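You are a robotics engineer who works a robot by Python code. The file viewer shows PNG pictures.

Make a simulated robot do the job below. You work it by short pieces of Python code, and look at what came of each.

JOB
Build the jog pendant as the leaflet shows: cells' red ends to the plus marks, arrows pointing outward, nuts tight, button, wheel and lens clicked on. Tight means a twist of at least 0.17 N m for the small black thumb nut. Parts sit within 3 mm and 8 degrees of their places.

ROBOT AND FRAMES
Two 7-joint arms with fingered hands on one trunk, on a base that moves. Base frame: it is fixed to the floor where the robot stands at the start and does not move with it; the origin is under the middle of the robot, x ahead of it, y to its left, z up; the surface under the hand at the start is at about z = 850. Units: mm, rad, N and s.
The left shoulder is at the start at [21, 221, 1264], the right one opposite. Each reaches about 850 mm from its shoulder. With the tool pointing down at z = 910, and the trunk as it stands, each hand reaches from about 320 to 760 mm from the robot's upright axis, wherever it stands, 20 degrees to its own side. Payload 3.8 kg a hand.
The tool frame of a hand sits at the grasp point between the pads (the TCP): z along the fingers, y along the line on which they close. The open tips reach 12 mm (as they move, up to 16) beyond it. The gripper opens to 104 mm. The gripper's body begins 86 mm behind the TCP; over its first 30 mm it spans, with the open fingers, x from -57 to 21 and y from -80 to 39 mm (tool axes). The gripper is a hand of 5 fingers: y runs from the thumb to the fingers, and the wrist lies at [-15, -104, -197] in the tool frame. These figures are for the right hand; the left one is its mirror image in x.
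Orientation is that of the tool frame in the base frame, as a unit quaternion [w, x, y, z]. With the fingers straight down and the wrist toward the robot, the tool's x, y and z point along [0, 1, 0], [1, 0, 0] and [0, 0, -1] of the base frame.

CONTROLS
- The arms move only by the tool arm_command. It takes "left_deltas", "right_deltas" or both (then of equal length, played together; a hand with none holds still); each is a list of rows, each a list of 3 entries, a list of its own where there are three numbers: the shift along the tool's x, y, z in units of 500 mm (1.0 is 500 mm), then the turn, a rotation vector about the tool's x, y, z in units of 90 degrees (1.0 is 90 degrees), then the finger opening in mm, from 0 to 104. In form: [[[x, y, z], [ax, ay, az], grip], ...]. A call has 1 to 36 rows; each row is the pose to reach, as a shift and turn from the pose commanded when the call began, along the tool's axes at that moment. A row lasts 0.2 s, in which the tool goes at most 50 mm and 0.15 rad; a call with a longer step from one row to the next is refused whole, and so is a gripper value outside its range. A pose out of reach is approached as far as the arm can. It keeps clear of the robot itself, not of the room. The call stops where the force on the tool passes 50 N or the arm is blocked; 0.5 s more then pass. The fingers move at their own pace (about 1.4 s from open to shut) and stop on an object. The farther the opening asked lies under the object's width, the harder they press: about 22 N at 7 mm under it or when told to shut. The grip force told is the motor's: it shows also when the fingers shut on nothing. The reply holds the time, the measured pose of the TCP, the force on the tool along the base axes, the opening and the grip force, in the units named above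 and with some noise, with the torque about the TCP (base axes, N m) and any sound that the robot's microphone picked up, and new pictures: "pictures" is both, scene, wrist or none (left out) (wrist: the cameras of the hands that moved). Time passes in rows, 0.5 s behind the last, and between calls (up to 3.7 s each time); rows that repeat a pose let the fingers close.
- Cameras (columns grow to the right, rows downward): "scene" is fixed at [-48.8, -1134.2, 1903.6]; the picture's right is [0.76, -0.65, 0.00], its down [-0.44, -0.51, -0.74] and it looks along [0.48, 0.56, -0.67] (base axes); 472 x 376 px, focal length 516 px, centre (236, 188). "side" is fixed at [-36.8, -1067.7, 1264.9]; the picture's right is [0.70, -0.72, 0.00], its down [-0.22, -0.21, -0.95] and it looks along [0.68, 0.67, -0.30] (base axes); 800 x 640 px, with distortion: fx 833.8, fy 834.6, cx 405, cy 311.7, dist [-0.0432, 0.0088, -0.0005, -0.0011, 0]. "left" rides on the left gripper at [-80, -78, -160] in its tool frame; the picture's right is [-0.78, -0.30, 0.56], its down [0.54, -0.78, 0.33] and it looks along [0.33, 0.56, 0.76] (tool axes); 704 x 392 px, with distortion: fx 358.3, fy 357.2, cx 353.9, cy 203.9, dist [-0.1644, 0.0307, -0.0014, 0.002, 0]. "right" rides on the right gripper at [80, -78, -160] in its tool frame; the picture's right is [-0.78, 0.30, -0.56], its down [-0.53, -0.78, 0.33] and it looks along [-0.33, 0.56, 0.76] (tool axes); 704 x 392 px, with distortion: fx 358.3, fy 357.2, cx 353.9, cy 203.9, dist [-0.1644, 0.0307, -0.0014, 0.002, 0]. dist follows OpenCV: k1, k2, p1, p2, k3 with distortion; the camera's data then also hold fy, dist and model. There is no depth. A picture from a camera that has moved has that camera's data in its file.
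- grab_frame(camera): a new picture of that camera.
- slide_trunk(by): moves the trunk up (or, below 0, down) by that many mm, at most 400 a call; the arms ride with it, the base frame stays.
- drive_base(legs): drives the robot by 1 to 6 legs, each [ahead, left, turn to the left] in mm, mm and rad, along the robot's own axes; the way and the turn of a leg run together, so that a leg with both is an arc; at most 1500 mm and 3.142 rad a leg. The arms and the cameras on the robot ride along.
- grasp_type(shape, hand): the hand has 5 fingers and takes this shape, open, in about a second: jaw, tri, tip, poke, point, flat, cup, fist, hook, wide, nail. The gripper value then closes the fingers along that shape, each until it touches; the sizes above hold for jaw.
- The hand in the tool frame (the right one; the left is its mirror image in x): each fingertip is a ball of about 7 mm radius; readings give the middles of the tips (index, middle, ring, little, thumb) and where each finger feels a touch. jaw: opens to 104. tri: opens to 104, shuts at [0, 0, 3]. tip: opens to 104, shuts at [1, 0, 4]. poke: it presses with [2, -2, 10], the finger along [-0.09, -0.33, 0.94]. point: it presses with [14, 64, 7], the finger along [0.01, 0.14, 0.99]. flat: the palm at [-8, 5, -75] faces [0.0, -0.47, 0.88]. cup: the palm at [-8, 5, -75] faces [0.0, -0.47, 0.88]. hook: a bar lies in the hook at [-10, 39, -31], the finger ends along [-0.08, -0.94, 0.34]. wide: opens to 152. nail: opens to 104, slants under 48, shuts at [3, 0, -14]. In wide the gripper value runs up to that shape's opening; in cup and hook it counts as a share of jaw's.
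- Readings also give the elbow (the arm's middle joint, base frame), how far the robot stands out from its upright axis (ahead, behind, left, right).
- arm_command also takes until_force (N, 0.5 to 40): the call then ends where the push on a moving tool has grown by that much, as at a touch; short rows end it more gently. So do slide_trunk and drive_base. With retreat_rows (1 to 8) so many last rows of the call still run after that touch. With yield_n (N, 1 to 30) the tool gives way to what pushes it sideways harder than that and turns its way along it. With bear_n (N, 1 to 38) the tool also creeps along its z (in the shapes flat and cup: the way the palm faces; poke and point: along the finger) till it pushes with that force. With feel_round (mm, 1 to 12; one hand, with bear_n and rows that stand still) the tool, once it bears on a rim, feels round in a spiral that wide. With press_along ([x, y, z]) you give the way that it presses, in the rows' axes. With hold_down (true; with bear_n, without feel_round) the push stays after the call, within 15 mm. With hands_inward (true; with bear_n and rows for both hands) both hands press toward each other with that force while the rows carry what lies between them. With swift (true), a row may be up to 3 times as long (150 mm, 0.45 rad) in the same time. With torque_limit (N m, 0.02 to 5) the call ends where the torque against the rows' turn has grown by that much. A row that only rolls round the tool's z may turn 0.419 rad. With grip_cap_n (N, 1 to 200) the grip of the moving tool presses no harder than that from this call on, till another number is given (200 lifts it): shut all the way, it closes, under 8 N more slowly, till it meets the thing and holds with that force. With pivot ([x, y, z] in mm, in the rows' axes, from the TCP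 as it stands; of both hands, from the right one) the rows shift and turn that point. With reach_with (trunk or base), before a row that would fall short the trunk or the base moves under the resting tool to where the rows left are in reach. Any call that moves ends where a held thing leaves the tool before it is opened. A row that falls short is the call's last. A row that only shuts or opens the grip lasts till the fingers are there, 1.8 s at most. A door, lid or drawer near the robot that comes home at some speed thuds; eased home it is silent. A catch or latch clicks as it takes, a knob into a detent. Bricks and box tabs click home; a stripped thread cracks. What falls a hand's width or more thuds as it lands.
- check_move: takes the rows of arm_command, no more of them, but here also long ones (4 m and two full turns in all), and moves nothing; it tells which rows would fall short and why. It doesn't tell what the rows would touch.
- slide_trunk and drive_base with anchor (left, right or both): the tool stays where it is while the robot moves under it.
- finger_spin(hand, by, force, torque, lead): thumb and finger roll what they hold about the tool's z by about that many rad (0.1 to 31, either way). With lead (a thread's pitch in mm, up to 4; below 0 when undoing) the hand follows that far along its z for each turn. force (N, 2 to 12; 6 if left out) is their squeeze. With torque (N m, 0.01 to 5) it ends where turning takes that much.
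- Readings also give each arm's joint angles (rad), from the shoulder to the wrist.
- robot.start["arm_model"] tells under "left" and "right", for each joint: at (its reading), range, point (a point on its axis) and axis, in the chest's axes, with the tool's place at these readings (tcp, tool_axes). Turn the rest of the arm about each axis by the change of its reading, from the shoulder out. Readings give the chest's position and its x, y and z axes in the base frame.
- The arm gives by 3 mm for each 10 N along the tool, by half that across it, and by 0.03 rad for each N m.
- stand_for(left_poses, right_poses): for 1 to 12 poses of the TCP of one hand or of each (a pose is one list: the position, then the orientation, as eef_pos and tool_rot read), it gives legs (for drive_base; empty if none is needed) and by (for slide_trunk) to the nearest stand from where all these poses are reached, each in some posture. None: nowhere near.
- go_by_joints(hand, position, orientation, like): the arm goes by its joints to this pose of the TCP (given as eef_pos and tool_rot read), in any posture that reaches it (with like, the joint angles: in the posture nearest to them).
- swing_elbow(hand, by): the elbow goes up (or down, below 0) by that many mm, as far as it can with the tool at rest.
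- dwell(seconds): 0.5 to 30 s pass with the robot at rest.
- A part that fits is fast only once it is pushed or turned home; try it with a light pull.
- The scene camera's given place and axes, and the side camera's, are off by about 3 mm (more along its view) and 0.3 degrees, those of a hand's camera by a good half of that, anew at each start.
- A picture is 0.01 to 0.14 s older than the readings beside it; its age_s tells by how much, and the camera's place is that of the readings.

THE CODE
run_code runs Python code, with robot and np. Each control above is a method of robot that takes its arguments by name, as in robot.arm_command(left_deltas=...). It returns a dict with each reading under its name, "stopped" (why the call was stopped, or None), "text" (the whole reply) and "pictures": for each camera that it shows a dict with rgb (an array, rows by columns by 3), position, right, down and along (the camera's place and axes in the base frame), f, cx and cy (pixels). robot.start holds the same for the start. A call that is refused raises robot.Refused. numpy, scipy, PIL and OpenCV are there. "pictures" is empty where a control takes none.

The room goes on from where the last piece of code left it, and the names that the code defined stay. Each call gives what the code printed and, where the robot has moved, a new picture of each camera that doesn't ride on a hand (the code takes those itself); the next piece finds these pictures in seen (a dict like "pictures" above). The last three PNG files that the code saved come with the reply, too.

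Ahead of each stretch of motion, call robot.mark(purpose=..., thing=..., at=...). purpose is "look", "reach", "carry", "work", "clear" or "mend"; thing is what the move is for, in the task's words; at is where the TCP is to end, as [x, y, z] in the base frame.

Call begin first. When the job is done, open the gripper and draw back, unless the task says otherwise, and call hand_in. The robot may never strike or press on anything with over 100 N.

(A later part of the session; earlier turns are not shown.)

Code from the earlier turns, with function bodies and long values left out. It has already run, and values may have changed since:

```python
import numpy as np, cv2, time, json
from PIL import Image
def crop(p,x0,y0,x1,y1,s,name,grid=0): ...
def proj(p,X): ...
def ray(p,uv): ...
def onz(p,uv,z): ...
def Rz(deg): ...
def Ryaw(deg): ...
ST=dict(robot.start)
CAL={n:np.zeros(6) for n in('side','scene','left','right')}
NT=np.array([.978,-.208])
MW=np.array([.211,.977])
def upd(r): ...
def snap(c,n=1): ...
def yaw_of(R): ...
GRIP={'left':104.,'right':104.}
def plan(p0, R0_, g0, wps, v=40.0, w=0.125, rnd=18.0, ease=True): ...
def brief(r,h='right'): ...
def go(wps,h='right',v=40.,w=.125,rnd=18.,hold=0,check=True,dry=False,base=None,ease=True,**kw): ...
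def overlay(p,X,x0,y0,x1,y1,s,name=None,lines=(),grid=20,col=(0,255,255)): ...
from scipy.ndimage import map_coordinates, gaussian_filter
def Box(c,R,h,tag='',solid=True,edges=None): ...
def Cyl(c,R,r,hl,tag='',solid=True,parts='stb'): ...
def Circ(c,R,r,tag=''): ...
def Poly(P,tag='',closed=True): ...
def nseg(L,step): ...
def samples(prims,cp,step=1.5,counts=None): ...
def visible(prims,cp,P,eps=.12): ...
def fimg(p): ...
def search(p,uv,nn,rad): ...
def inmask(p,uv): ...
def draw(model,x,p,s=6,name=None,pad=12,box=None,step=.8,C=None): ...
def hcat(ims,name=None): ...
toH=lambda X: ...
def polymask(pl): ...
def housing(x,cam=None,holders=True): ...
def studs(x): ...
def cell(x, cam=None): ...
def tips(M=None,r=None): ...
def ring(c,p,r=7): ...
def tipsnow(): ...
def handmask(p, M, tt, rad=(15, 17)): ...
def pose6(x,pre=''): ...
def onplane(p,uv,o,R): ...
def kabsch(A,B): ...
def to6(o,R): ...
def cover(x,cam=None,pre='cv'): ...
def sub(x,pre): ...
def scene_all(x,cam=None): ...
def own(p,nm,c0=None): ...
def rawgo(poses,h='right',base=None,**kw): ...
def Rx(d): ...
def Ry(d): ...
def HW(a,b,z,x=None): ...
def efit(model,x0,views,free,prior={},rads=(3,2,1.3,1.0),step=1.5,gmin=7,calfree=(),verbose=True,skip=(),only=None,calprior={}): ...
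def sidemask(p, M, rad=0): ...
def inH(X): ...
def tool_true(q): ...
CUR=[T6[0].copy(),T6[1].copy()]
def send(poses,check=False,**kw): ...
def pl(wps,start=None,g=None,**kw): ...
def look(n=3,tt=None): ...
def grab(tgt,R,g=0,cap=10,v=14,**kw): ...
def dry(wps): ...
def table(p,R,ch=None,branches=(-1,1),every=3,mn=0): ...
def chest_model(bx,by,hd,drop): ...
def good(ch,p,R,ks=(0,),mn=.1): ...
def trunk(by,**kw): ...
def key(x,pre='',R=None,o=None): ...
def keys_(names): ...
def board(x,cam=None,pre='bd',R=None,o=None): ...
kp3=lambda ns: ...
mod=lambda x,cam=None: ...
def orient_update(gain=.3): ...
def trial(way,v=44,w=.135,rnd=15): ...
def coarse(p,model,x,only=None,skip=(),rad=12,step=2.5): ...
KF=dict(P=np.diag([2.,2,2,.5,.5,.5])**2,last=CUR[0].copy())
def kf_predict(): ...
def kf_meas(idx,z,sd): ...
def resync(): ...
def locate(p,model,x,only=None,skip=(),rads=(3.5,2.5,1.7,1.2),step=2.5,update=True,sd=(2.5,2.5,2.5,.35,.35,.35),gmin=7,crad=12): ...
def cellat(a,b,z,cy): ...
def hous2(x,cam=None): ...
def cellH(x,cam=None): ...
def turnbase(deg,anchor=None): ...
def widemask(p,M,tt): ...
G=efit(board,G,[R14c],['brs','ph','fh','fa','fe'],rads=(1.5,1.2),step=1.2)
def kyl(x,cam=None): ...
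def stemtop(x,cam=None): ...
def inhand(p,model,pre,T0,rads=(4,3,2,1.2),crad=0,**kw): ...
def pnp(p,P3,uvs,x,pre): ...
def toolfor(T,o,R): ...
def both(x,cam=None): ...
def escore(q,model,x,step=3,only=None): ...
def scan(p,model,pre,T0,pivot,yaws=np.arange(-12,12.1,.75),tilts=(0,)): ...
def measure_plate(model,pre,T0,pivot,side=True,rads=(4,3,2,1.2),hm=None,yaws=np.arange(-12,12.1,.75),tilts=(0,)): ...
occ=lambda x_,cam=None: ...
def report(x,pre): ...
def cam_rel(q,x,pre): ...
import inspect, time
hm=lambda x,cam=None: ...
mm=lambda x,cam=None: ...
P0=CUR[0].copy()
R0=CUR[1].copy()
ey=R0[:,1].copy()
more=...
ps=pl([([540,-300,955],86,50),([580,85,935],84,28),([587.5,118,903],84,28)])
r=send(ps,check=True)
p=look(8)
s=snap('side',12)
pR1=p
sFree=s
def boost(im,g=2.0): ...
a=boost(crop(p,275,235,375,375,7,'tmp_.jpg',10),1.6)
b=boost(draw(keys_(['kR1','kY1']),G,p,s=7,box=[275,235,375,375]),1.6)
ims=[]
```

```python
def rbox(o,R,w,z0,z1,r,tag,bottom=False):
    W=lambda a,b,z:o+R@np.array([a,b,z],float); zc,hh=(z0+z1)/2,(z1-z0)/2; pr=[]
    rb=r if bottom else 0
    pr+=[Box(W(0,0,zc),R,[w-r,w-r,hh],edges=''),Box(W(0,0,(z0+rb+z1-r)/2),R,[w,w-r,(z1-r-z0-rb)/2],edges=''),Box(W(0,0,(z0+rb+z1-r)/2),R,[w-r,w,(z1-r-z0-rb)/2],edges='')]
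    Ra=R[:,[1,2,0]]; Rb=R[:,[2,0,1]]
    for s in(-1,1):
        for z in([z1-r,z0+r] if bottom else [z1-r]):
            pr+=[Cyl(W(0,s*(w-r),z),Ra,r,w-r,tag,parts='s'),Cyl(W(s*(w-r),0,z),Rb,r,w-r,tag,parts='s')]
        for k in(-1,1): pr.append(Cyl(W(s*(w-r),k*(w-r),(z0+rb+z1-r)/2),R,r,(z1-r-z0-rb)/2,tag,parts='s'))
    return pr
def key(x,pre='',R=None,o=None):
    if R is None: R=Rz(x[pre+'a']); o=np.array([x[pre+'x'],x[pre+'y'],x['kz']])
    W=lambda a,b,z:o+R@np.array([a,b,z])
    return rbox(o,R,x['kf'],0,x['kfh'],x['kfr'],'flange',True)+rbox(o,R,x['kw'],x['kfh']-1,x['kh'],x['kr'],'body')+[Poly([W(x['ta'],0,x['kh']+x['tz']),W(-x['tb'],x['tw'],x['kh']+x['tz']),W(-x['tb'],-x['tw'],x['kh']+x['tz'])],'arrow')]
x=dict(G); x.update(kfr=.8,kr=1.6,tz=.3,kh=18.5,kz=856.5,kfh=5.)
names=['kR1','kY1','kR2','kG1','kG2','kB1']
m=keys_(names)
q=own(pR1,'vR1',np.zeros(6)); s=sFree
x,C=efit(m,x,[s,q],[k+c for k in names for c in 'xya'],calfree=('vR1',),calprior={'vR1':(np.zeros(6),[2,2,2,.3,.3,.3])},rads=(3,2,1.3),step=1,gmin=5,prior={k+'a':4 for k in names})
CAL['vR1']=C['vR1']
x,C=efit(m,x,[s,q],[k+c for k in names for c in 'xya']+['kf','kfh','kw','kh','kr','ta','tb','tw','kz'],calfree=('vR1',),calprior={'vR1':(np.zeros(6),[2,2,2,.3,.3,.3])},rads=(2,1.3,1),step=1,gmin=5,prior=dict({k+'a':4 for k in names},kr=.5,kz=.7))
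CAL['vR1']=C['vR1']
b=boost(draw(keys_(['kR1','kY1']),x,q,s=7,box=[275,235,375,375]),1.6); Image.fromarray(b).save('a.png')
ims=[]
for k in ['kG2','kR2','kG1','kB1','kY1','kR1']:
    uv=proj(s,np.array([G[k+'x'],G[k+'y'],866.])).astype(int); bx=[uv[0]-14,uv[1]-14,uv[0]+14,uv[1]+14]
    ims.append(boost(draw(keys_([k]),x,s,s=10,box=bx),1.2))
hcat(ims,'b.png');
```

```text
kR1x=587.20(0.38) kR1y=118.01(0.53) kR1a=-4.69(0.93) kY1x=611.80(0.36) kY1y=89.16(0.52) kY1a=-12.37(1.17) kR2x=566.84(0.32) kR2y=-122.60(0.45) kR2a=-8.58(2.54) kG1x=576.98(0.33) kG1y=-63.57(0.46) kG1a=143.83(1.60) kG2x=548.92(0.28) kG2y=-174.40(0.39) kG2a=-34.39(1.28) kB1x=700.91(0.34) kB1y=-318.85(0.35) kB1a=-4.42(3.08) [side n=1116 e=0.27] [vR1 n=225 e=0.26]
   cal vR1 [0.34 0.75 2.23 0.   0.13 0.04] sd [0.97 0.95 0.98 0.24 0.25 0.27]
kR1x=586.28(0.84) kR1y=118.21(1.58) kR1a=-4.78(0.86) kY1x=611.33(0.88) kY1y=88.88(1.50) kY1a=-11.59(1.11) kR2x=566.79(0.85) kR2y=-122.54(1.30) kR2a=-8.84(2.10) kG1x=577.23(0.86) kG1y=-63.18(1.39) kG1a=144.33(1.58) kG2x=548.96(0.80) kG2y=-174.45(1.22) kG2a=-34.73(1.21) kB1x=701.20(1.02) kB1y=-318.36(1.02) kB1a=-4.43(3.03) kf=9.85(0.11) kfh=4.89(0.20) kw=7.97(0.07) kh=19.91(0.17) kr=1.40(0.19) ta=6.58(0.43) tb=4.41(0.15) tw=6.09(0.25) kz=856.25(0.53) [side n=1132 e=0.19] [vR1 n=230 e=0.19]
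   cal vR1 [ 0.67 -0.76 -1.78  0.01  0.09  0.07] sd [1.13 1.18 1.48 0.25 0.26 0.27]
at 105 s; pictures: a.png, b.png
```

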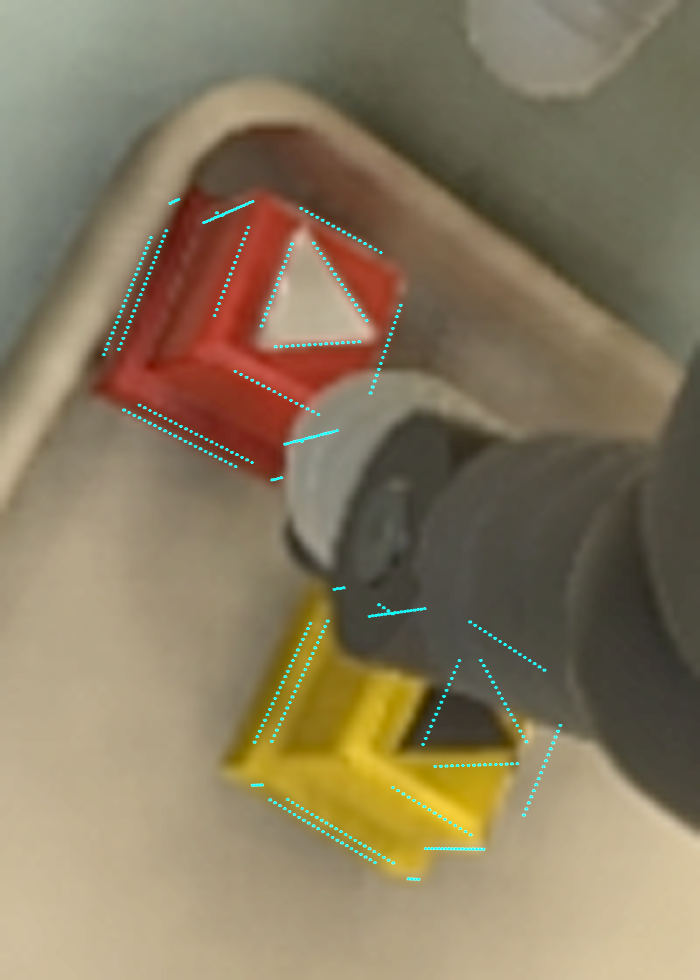

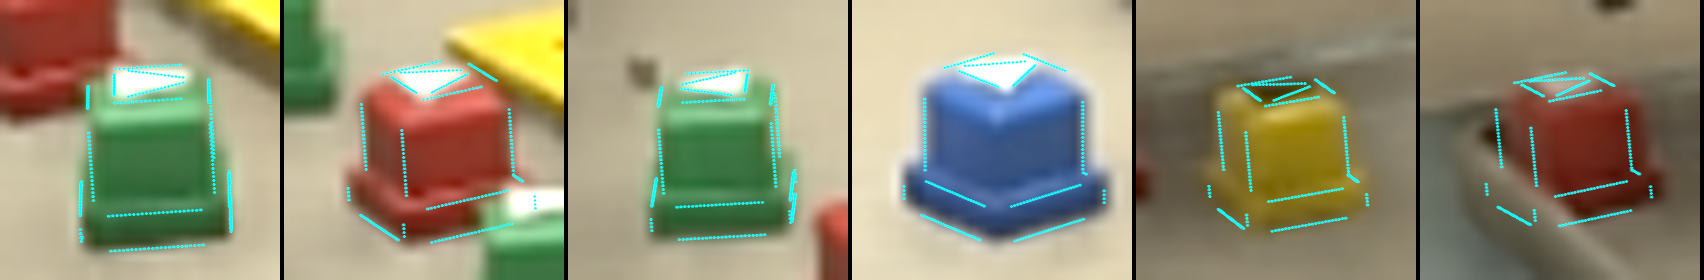

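```python
def sd_rbox(P,h,r):
    q=np.abs(P)-(np.asarray(h,np.float32)-np.float32(r)); m=np.maximum(q,0)
    return np.sqrt((m*m).sum(-1))+np.minimum(q.max(-1),0)-r
def sd_key(P,x):
    a=sd_rbox(P-np.float32([0,0,x['kfh']/2]),[x['kf'],x['kf'],x['kfh']/2],x['kfr'])
    b=sd_rbox(P-np.float32([0,0,x['kh']/2]),[x['kw'],x['kw'],x['kh']/2],x['kr'])
    return np.minimum(a,b)
def mat_key(P,x):
    ta,tb,tw=x['ta'],x['tb'],x['tw']
    return ((P[:,2]>x['kh']-1.0)&(P[:,0]>-tb)&(np.abs(P[:,1])<tw*(ta-P[:,0])/(ta+tb))).astype(int)
KEYOBJ=dict(sdf=sd_key,mat=mat_key,bb=lambda x:([-11,-11,-.5],[11,11,x['kh']+.6]),nm=2)
SS=3
class RView:
    def __init__(s,p,o,R,obj,x,pad=5,blur=.65,cell=9,mask=None):
        s.p=p; s.obj=obj; s.blur=blur; lo,hi=obj['bb'](x)
        C=np.array([[a,b,c] for a in(lo[0],hi[0]) for b in(lo[1],hi[1]) for c in(lo[2],hi[2])])@R.T+o; uv=proj(p,C); H_,W_=p['rgb'].shape[:2]
        s.box=b=[max(0,int(uv[:,0].min()-pad)),max(0,int(uv[:,1].min()-pad)),min(W_,int(uv[:,0].max()+pad+1)),min(H_,int(uv[:,1].max()+pad+1))]
        us=b[0]+(np.arange((b[2]-b[0])*SS)+.5)/SS-.5; vs=b[1]+(np.arange((b[3]-b[1])*SS)+.5)/SS-.5
        U_,V_=np.meshgrid(us,vs); s.shape=U_.shape; d=ray(p,np.c_[U_.ravel(),V_.ravel()]); s.d=(d/np.linalg.norm(d,axis=1)[:,None]).astype(np.float32)
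        s.I=np.array(fimg(p)[b[1]:b[3],b[0]:b[2]],float); h,w=s.I.shape[:2]
        hull=np.zeros((h,w),np.uint8); cv2.fillConvexPoly(hull,cv2.convexHull((uv-b[:2]).round().astype(np.int32)),1)
        ok=cv2.dilate(hull,np.ones((pad+1,pad+1),np.uint8))>0
        mk=p.get('mask') if mask is None else mask
        if mk is not None: ok&=~mk[b[1]:b[3],b[0]:b[2]]
        s.ok=ok
        nx,ny=max(2,w//cell+1),max(2,h//cell+1); X,Y=np.meshgrid(np.linspace(0,nx-1,w),np.linspace(0,ny-1,h))
        s.B=np.stack([np.maximum(0,1-abs(X-i))*np.maximum(0,1-abs(Y-j)) for j in range(ny) for i in range(nx)],-1)[ok]
        D=[]
        for j in range(ny):
            for i in range(nx):
                for di,dj in((1,0),(0,1)):
                    if i+di<nx and j+dj<ny: r=np.zeros(nx*ny); r[j*nx+i]=1; r[(j+dj)*nx+i+di]=-1; D.append(r)
        s.DD=np.array(D).T@np.array(D); s.w=np.ones(ok.sum())
    def render(s,o,R,x):
        f=s.obj['sdf']; c=((s.p['position']-o)@R).astype(np.float32); d=s.d@R.astype(np.float32); lo,hi=[np.float32(v) for v in s.obj['bb'](x)]
        dd=np.where(np.abs(d)<1e-7,1e-7,d); t1=(lo-c)/dd; t2=(hi-c)/dd; tn=np.minimum(t1,t2).max(1); tf=np.maximum(t1,t2).min(1)
        idx=np.where(tn<tf)[0]; t=tn[idx]; T=np.full(len(d),np.nan,np.float32)
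        for it in range(40):
            v=f(c+d[idx]*t[:,None],x); hit=v<.02; T[idx[hit]]=t[hit]; t=t+np.maximum(v,.06); k=~hit&(t<tf[idx]); idx,t=idx[k],t[k]
            if len(idx)==0: break
        h=np.where(np.isfinite(T))[0]; P=c+d[h]*T[h,None]; e=np.float32(.15)
        n=np.stack([f(P+e*v,x)-f(P-e*v,x) for v in np.eye(3,dtype=np.float32)],1); n/=np.linalg.norm(n,axis=1)[:,None]+1e-9
        m=s.obj['mat'](P,x); b=(m==0); zz=P[:,2]/hi[2]
        fe=[b*v for v in(1,n[:,0],n[:,1],n[:,2],n[:,2]**2,n[:,0]*n[:,1],n[:,0]*n[:,2],n[:,1]*n[:,2],zz,zz*n[:,2],P[:,0]/10,P[:,1]/10)]+[m==k for k in range(1,s.obj['nm'])]+[np.ones(len(h))]
        F=np.zeros((len(d),len(fe)),np.float32); F[h]=np.stack(fe,1); F=F.reshape(s.shape+(-1,))
        F=F.reshape(s.shape[0]//SS,SS,s.shape[1]//SS,SS,-1).mean((1,3)); F=gaussian_filter(F,(s.blur,s.blur,0))
        s.cov=F[...,-1]; F=F[s.ok]; return np.c_[F[:,:-1],s.B*(1-F[:,-1:])]
    def solve(s,A,sg):
        y=s.I[s.ok]; nb=s.B.shape[1]; Rg=np.eye(A.shape[1])*.02; Rg[0,0]=0; Rg[-nb:,-nb:]=s.DD*.6+np.eye(nb)*1e-6
        for it in range(3):
            Aw=A*s.w[:,None]; s.N=np.linalg.inv(A.T@Aw+Rg+np.eye(len(Rg))*1e-6); s.c=s.N@(Aw.T@y); e=y-A@s.c; s.w=1/(1+(e**2).sum(1)/sg**2)
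        s.e=e; s.A=A; return e
    def show(s,z=7,g=1.3):
        M=s.I*.35; M[s.ok]=s.A@s.c; E=np.full_like(M,128); E[s.ok]=128+2.5*s.e
        return hcat([cv2.resize(boost(np.clip(i,0,255),g) if j<2 else np.clip(i,0,255).astype(np.uint8),None,fx=z,fy=z,interpolation=cv2.INTER_CUBIC) for j,i in enumerate((s.I,M,E))])
def rfit(items,x0,free,prior={},iters=6,steps={},verbose=True,sg=14,blurs=None):
    # items: (RView, pose function of x)
    x=dict(x0); n=len(free)
    for it in range(iters):
        H_=np.zeros((n,n)); g=np.zeros(n); err=[]
        for v,pf in items:
            A=v.render(*pf(x),x); e=v.solve(A,sg*(2 if it<2 and iters>3 else 1)); J=[]; ids=[]; o0,R0=pf(x); err.append(np.sqrt(np.median((e**2).sum(1))))
            for j,k in enumerate(free):
                h=steps.get(k,.25); y=dict(x); y[k]+=h; o1,R1=pf(y)
                if k not in SHAPE and np.allclose(o1,o0,atol=1e-9,rtol=0) and np.allclose(R1,R0,atol=1e-9,rtol=0): continue
                y2=dict(x); y2[k]-=h
                D=(v.render(o1,R1,y)-v.render(*pf(y2),y2))@v.c/(2*h); D=D-A@(v.N@((A*v.w[:,None]).T@D)); J.append((D*np.sqrt(v.w)[:,None]).ravel()); ids.append(j)
            J=np.array(J).T; s2=(18.**2); H_[np.ix_(ids,ids)]+=J.T@J/s2; g[ids]+=J.T@(e*np.sqrt(v.w)[:,None]).ravel()/s2
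        for j,k in enumerate(free):
            s_=prior.get(k,20); m_,s_=(s_ if np.ndim(s_) else(x0[k],s_)); H_[j,j]+=1/s_**2; g[j]+=(m_-x[k])/s_**2
        dx=np.linalg.solve(H_,g)*1.25
        for j,k in enumerate(free): x[k]+=dx[j]
        if max(abs(dx[j])/steps.get(k,.25) for j,k in enumerate(free))<.08: break
    sd=np.sqrt(np.diag(np.linalg.inv(H_)))
    for v,pf in items: v.solve(v.render(*pf(x),x),sg)
    if verbose: print(' '.join('%s=%.2f(%.2f)'%(k,x[k],sd[i]) for i,k in enumerate(free)),'| e',np.round(err,1),'it',it)
    return x
SHAPE={'kf','kfh','kfr','kw','kh','kr','ta','tb','tw'}
kpose=lambda k,d=None:(lambda x:(np.array([x[k+'x'],x[k+'y'],x['kz']])+([x[d+c] for c in 'xyz'] if d else 0),Rz(x[k+'a'])))
xk=dict(x); xk.update(kh=19.,dx=0.,dy=0.,dz=0.,kR1x=587.2,kR1y=118.,kY1x=611.8,kY1y=89.2)
t0=time.time()
q=pR1
items=[(RView(q,*kpose(k)(xk),KEYOBJ,xk),kpose(k,'d')) for k in('kR1','kY1')]+[(RView(sFree,*kpose(k)(xk),KEYOBJ,xk,pad=4),kpose(k)) for k in('kR1','kY1','kG1','kB1','kG2')]
st={k+'a':1.5 for k in names}
fr=[k+c for k in('kR1','kY1','kG1','kB1','kG2') for c in 'xya']+['dx','dy','dz']
xk=rfit(items,xk,fr,prior=dict(dx=1.5,dy=1.5,dz=1.5),steps=st,iters=5)
xk=rfit(items,xk,fr+sorted(SHAPE),prior=dict(dx=(0,1.5),dy=(0,1.5),dz=(0,1.5),kfr=.4,kr=.5),steps=st,iters=6)
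print(time.time()-t0)
a=[v.show(6) for v,_ in items[:2]]; W_=max(i.shape[1] for i in a); Image.fromarray(np.vstack([np.pad(i,((0,4),(0,W_-i.shape[1]),(0,0))) for i in a])).save('a.png')
a=[v.show(7) for v,_ in items[2:]]; W_=max(i.shape[1] for i in a); Image.fromarray(np.vstack([np.pad(i,((0,4),(0,W_-i.shape[1]),(0,0))) for i in a])).save('b.png')
```

```text
kR1x=589.50(0.22) kR1y=119.44(0.23) kR1a=-5.29(0.47) kY1x=612.59(0.20) kY1y=90.42(0.21) kY1a=-13.30(0.76) kG1x=577.02(0.16) kG1y=-63.40(0.15) kG1a=143.40(0.82) kB1x=702.67(0.14) kB1y=-317.18(0.14) kB1a=-4.34(0.99) kG2x=549.30(0.10) kG2y=-173.80(0.10) kG2a=-33.36(0.72) dx=-3.29(0.24) dy=-1.46(0.23) dz=-0.31(0.26) | e [4.5 3.4 5.8 6.1 6.5 7.3 9.6] it 4
kR1x=588.99(0.20) kR1y=118.77(0.23) kR1a=-5.69(0.50) kY1x=612.39(0.18) kY1y=89.95(0.22) kY1a=-12.96(0.71) kG1x=577.36(0.11) kG1y=-63.18(0.12) kG1a=144.24(0.74) kB1x=702.44(0.11) kB1y=-317.54(0.12) kB1a=-5.52(0.74) kG2x=549.55(0.10) kG2y=-173.55(0.09) kG2a=-33.29(0.62) dx=-2.50(0.22) dy=-0.54(0.23) dz=-1.51(0.25) kf=10.02(0.04) kfh=5.80(0.10) kfr=0.42(0.08) kh=19.58(0.07) kr=2.73(0.12) kw=8.55(0.04) ta=6.85(0.15) tb=4.32(0.09) tw=5.89(0.11) | e [4.4 3.1 5.5 5.8 6.1 6.3 8.3] it 5
64.22886967658997
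at 105 s; pictures: a.png, b.png
```

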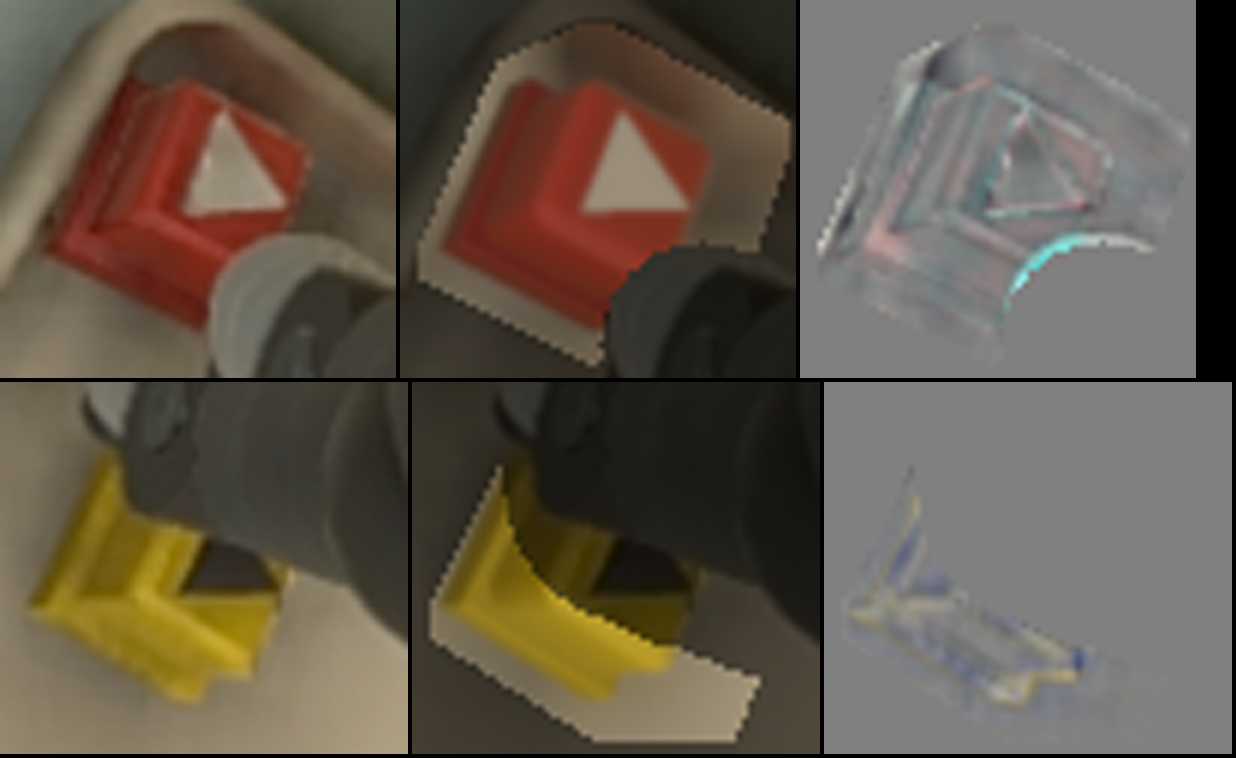

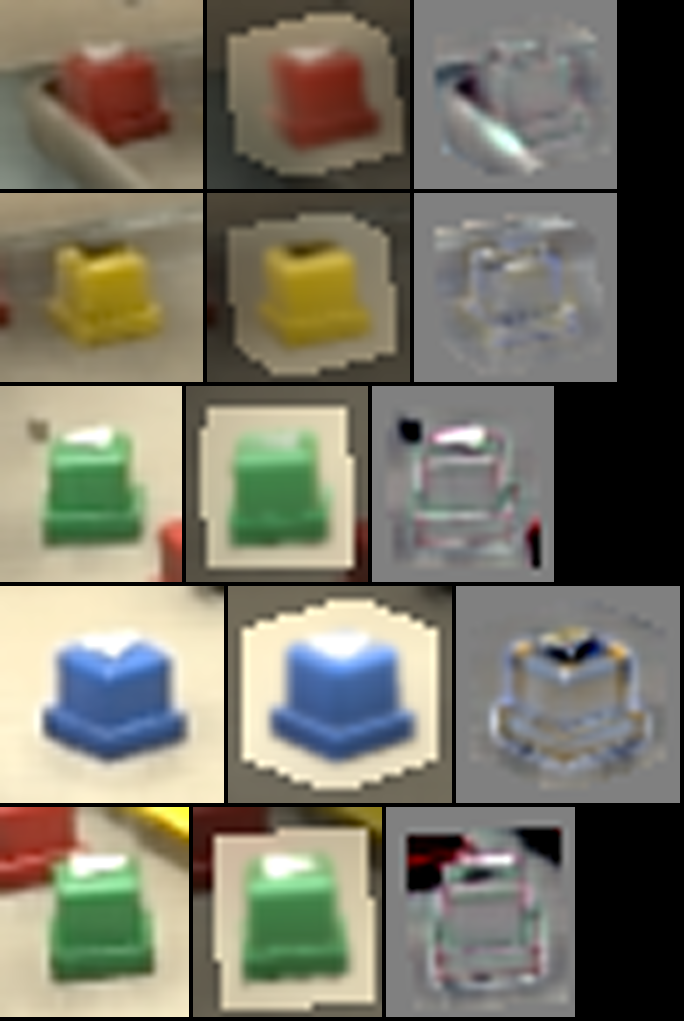

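```python
def sd_cbox(P,w,z0,z1,c,cv,cb=0):
    ax=np.abs(P[:,0])-w; ay=np.abs(P[:,1])-w; az=P[:,2]-z1; m=np.maximum(ax,ay); k=np.float32(.7071)
    d=np.maximum(np.maximum(m,np.maximum(az,z0-P[:,2])),np.maximum((ax+ay+cv)*k,(m+az+c)*k))
    return np.maximum(d,(m+z0-P[:,2]+cb)*k) if cb else d
def sd_arrow(P,x):
    ta,tb,tw=x['ta'],x['tb'],x['tw']; L=np.hypot(tw,ta+tb)
    return np.maximum(np.maximum(-tb-P[:,0],(np.abs(P[:,1])*(ta+tb)-tw*(ta-P[:,0]))/L),np.maximum(P[:,2]-x['kh']-x['tz'],x['kh']-1-P[:,2]))
def sd_key(P,x):
    x={k:float(x[k]) for k in SHAPE}
    return np.minimum(np.minimum(sd_cbox(P,x['kf'],0,x['kfh'],x['kfr'],x['kfr'],x['kfr']),sd_cbox(P,x['kw'],1,x['kh'],x['kr'],x['kv'])),sd_arrow(P,x))
KEYOBJ=dict(sdf=sd_key,mat=lambda P,x:(sd_arrow(P,x)<.04).astype(int),bb=lambda x:([-11,-11,-.5],[11,11,x['kh']+1.6]),nm=2)
SHAPE={'kf','kfh','kfr','kw','kh','kr','kv','ta','tb','tw','tz'}
_hm=handmask
def handmask2(p,M,tt):
    m=np.zeros((392,704),np.uint8)
    cv2.fillPoly(m,[np.array([(428,150),(440,130),(470,132),(640,270),(704,255),(704,392),(545,392),(468,328),(430,352),(384,364),(360,345),(362,300),(378,262),(374,250),(390,235),(390,215)],np.int32)],1)
    W=lambda t:np.array(t,float)@M[1].T+M[0]; i,t=np.array(tt[0],float),np.array(tt[4],float)
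    for chain,rs in(([i,i+[0,7,-15],(i+[0,11,-37])*[1,.8,1]+[0,7,0],[4,33,-80]],[7.2,8.5,10,12]),([t+[0,1,0],t+[0,-8.5,-16],(t+[0,-14,-45])*[1,.6,1]+[0,-13,0],[0,-45,-85]],[8.5,9.2,11,14])):
        for k in range(3):
            for s in np.linspace(0,1,10):
                c=W(np.array(chain[k])*(1-s)+np.array(chain[k+1])*s); r_=rs[k]*(1-s)+rs[k+1]*s
                uv=proj(p,c); cv2.circle(m,(int(uv[0]*16),int(uv[1]*16)),int(16*(r_*p['f']/np.linalg.norm(c-p['position'])+1)),1,-1,8,4)
    return m>0
handmask=handmask2
pR1['mask']=handmask(pR1,CUR,ST['right_fingertips'])
im=boost(pR1['rgb'],1.5).copy(); im[cv2.morphologyEx(pR1['mask'].astype(np.uint8),cv2.MORPH_GRADIENT,np.ones((2,2)))>0]=(0,255,255); crop(im,270,180,430,380,5,'c.png')
xk.update(kv=.8,kr=1.5,kfr=.5,tz=.4,kw=8.2,kh=19.3)
items=[(RView(pR1,*kpose(k,'d')(xk),KEYOBJ,xk,blur=.55),kpose(k,'d')) for k in('kR1','kY1')]+[(RView(sFree,*kpose(k)(xk),KEYOBJ,xk,pad=4,blur=.55),kpose(k)) for k in('kY1','kG1','kB1')]
fr=[k+c for k in('kR1','kY1','kG1','kB1') for c in 'xya']+['dx','dy','dz']
t0=time.time()
xk=rfit(items,xk,fr+sorted(SHAPE),prior=dict(dx=(0,1.5),dy=(0,1.5),dz=(0,1.),kfr=.3,kr=.5,kv=.5,tz=.3),steps=dict(st,tz=.15,kfr=.2),iters=7,sg=20)
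print(time.time()-t0)
def vcat(a,name):
    W_=max(i.shape[1] for i in a); Image.fromarray(np.vstack([np.pad(i,((0,4),(0,W_-i.shape[1]),(0,0))) for i in a])).save(name)
vcat([v.show(6) for v,_ in items[:2]],'a.png'); vcat([v.show(7) for v,_ in items[2:]],'b.png')
```

```text
kR1x=588.56(0.21) kR1y=118.70(0.25) kR1a=-5.94(0.37) kY1x=611.88(0.19) kY1y=89.77(0.24) kY1a=-12.31(0.42) kG1x=577.50(0.09) kG1y=-62.92(0.09) kG1a=143.44(0.46) kB1x=702.05(0.09) kB1y=-317.80(0.09) kB1a=-6.80(0.49) dx=-2.12(0.22) dy=-0.50(0.25) dz=-1.65(0.19) kf=9.97(0.04) kfh=5.81(0.09) kfr=0.19(0.05) kh=18.90(0.07) kr=1.60(0.08) kv=0.55(0.10) kw=8.08(0.05) ta=6.29(0.12) tb=3.92(0.07) tw=5.60(0.08) tz=1.33(0.08) | e [4.3 3.4 6.2 6.3 5.8] it 6
34.488404512405396
at 105 s; pictures: c.png, a.png, b.png
```

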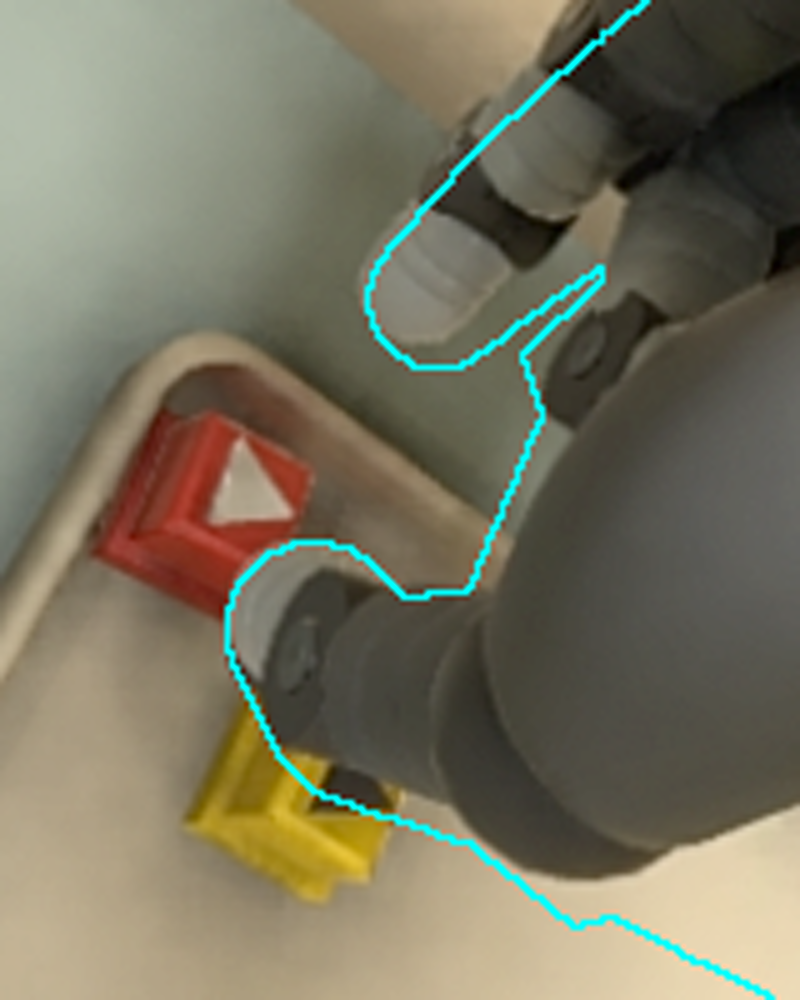

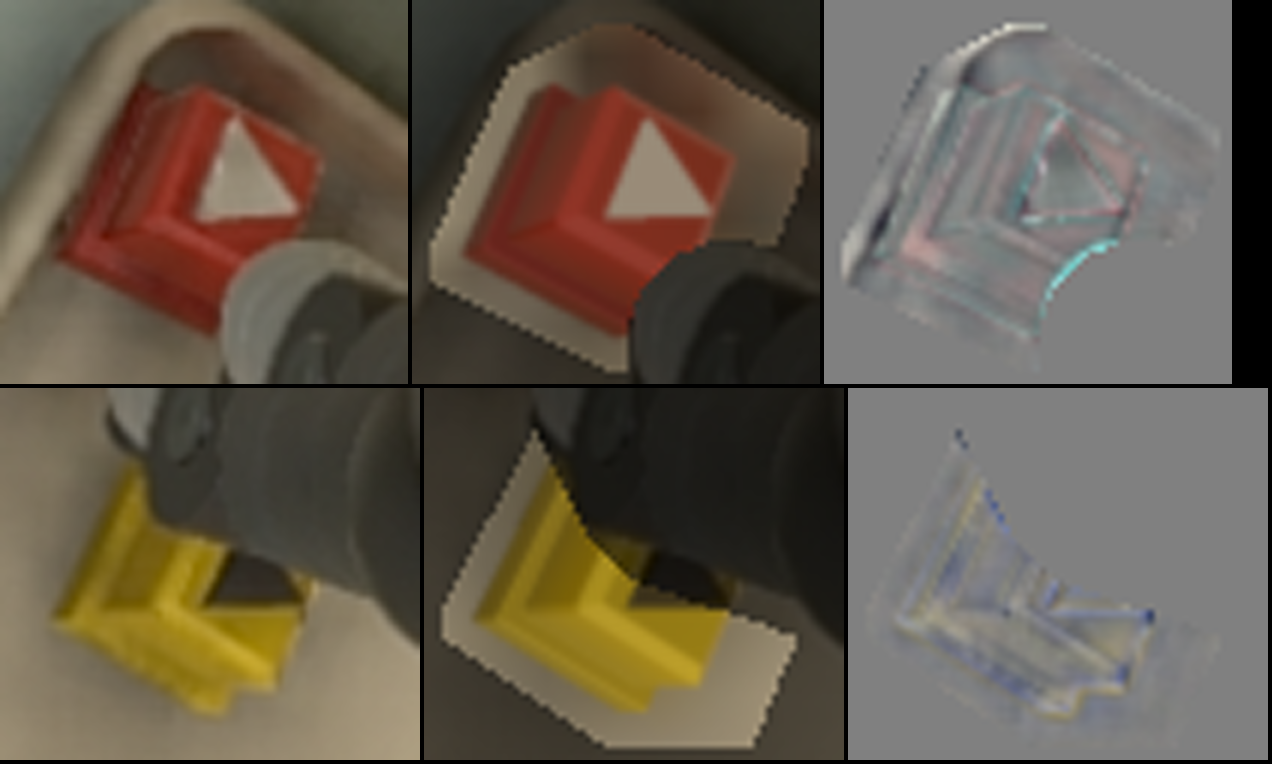

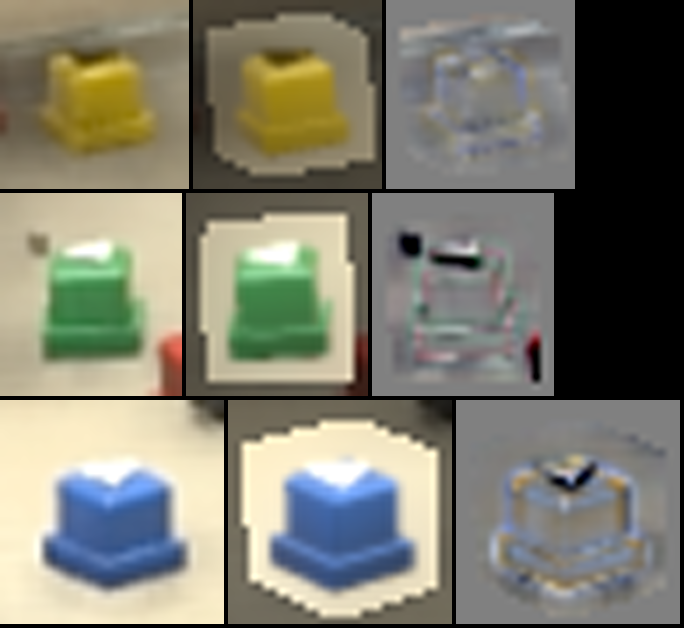

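```python
for k in SHAPE: G[k]=xk[k]
G.update(kf=10.,kfh=5.9,kfr=.25,kh=19.,kr=1.6,kv=.6,kw=8.05,ta=6.5,tb=4.05,tw=5.75,tz=.7,kz=856.25)
for k in('kR1','kY1','kG1','kB1','kG2'):
    for c in 'xya': G[k+c]=xk[k+c]
ok_,Rk=kpose('kR1','d')(xk)
for uv in [(322,254),(335,264),(345,271),(360,281),(325,249),(340,259),(360,273),(299,262),(290,278),(286,272)]:
    X=onz(pR1,np.array([uv],float),862.4); print(uv,Rk.T@(X-ok_))
overlay(pR1,np.array([ok_+Rk@[0,b,7.8] for b in(14,18,22,26,30)]),290,230,380,300,9,'a.png',grid=10);
```

```text
(322, 254) [ 0.16 20.62  7.8 ]
(335, 264) [11.49 19.2   7.8 ]
(345, 271) [20.25 18.5   7.8 ]
(360, 281) [33.67 17.72  7.8 ]
(325, 249) [ 0.82 24.93  7.8 ]
(340, 259) [13.68 24.33  7.8 ]
(360, 273) [31.72 23.    7.8 ]
(299, 262) [-12.3    7.51   7.8 ]
(290, 278) [-13.56  -4.67   7.8 ]
(286, 272) [-17.46  -2.54   7.8 ]
at 105 s; pictures: a.png
```

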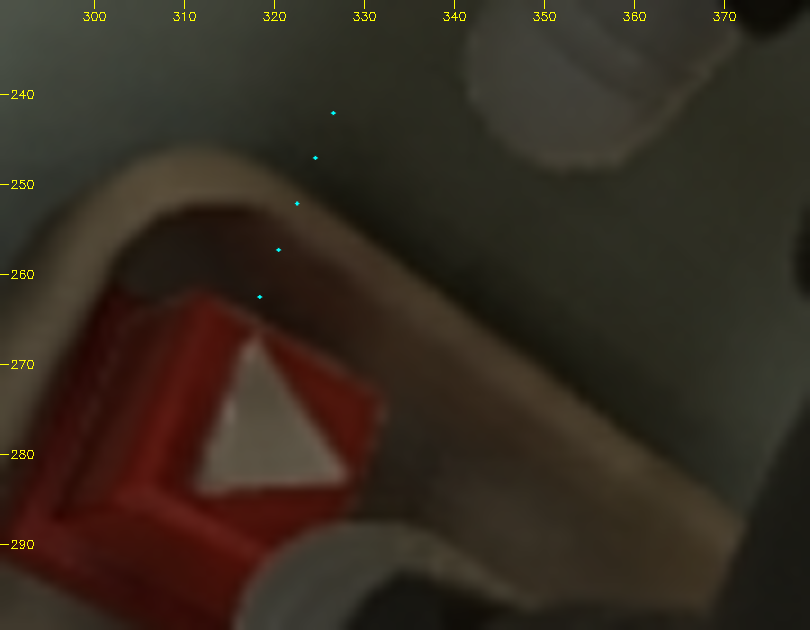

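```python
R=Ryaw(xk['kR1a']+90); tgt=ok_+[0,0,17.0]-.5*R[:,1]-.3*R[:,0]
robot.mark(purpose='reach',thing='red key',at=tgt.round(0).tolist())
ps=pl([(tgt+[0,0,14],R,19),(tgt,R,19)],v=12,rnd=6)
r=send(ps+[ps[-1],(tgt,R,0),(tgt,R,0)],grip_cap_n=12)
print(r['right_touch'])
p=look(6); pG=p
TK0=(CUR[1].T@(ok_-CUR[0]),CUR[1].T@Rk); print(TK0[0])
im=boost(p['rgb'],1.5).copy(); im[cv2.morphologyEx(p['mask'].astype(np.uint8),cv2.MORPH_GRADIENT,np.ones((2,2)))>0]=(0,255,255); 
hcat([crop(boost(p['rgb'],1.5),290,220,400,330,7,'tmp_.jpg'),crop(im,290,220,400,330,7,'tmp_.jpg')],'a.png');
```

```text
t 106.5 stopped: None | pos [585.9, 117.0, 871.4] F [0.6, -0.3, 0.2] T [-0.01, 0.01, 0.0] w 14.2 gf 11.8 | q [1.161, -0.033, -1.143, 0.995, 1.236, -1.056, -0.546] elbow [389.5, -247.8, 1065.8]
   > right_mean force: [0.1, 0.14, 0.7]
   > right_touch: [[0.9, 7.3, 2.2], -, -, -, [0.2, -9.4, 1.1]]
   > right joints allow a turn about the tool's z of: [1.745, -0.524]
   aim [586.69 117.67 871.6 ] cam-aim [-1.62  0.78 -0.09] eef-aim [-0.79 -0.67 -0.2 ] turn [ 0.09 -0.07 -0.03] 7 rows; tips [1.0, 8.1, 1.4] [-0.2, -11.6, 2.4]
[[0.9, 7.3, 2.2], None, None, None, [0.2, -9.4, 1.1]]
[ 0.3  0.5 17. ]
at 107 s; pictures: scene, side, a.png
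```

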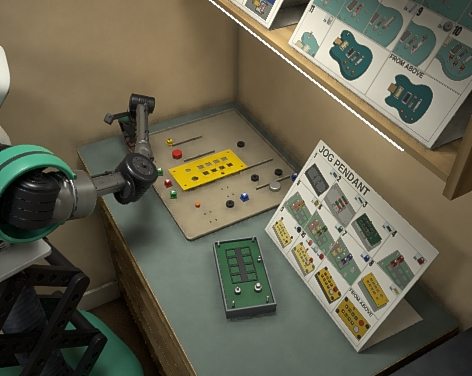

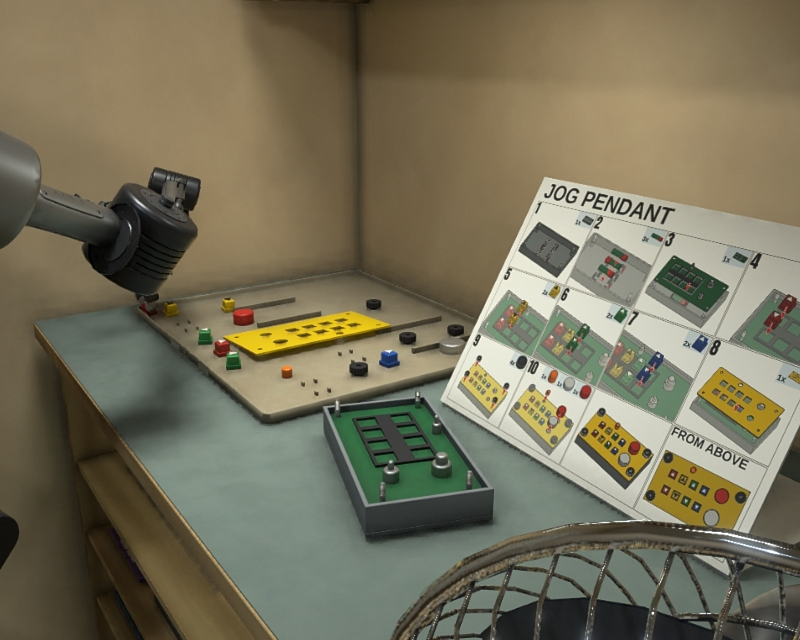

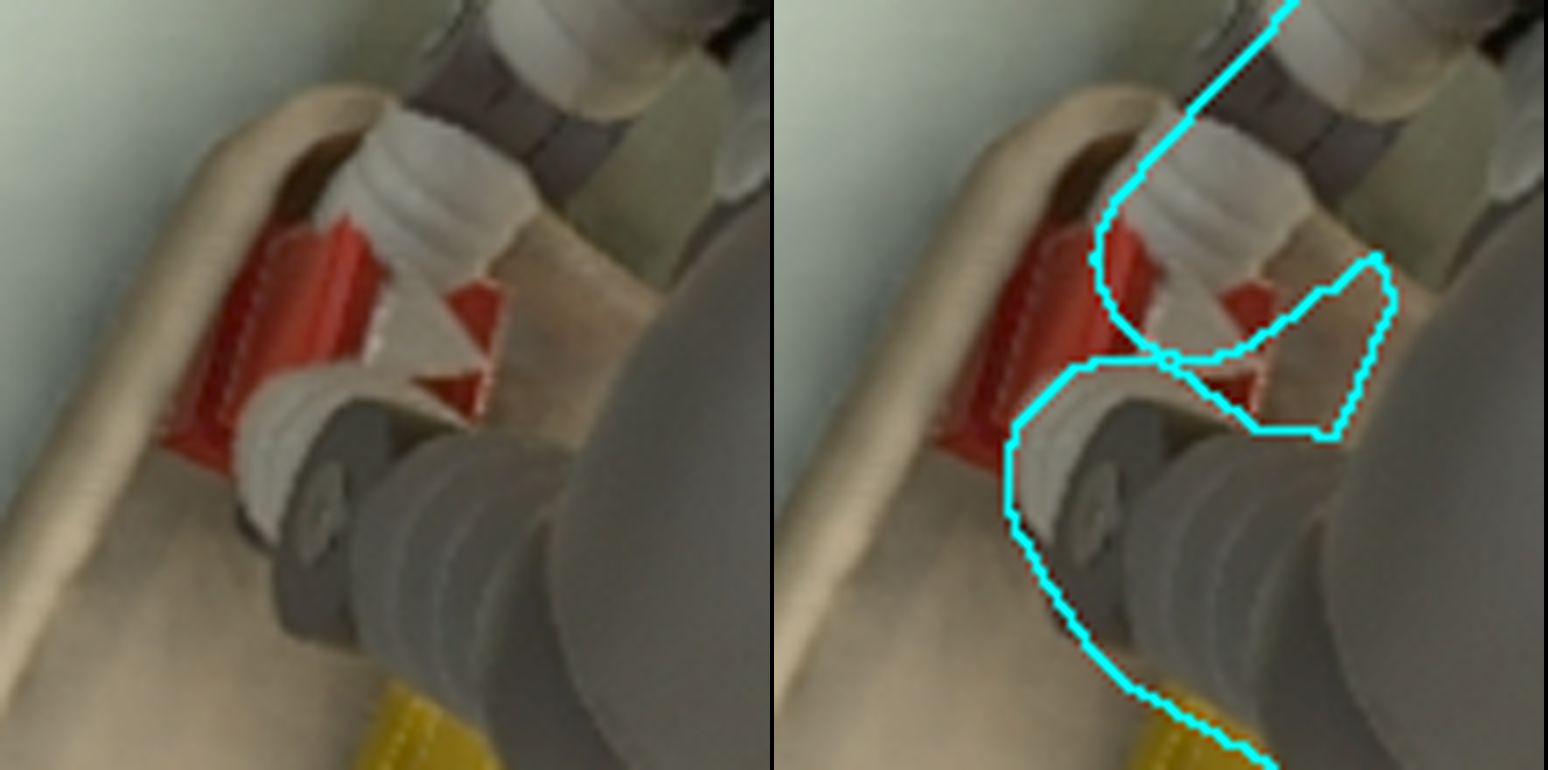

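```python
ZB=877.24
def pocket(row,j): return HW(19*row,68-28*j,ZB), Rz(G['hy']+(0 if row>0 else 180))
TK=(np.array([.3,-1.05,17.]),TK0[1])
o,Rp=pocket(1,0); tp,Rt=toolfor(TK,o+[0,0,9],Rp); print(tp,yaw_of(Rt))
robot.mark(purpose='carry',thing='red key',at=(tp-[0,0,9]).round(0).tolist())
P0=CUR[0].copy()
ps=pl([(P0+[0,0,22],CUR[1],0),(P0+[-5,-50,62],82,0),([555,-250,950],70,0),(tp+[0,20,38],Rt,0),(tp+[0,0,20],Rt,0),(tp,Rt,0)],rnd=12)
r=send(ps,check=True); resync(); print(r['right_touch'])
p=look(6); s=snap('side',8)
crop(p,0,0,704,392,2,'a.png')
crop(s,269,337,529,517,5,'b.png');
```

```text
[ 555.66 -483.34  903.24] 59.17301410810304
t 110.6 stopped: None | pos [551.1, -483.8, 902.9] F [-0.6, 0.2, 0.5] T [0.02, 0.05, 0.02] w 10.1 gf 11.7 | q [0.536, 1.541, -0.7, 1.599, 2.143, -0.967, -1.148] elbow [192.8, -599.4, 1182.8]
   > right_touch: [[1.0, 6.9, 2.3], -, -, -, [0.9, -8.5, 2.3]]
   > right joints allow a turn about the tool's z of: [0.524, -2.269]
   aim [ 555.66 -483.34  903.24] cam-aim [-1.76 -0.59 -0.49] eef-aim [-4.56 -0.46 -0.34] turn [0.17 0.07 0.03] 18 rows; tips [1.5, 7.8, 2.8] [1.6, -11.3, 1.5]
[[1.0, 6.9, 2.3], None, None, None, [0.9, -8.5, 2.3]]
at 111 s; pictures: scene, side, a.png, b.png
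```

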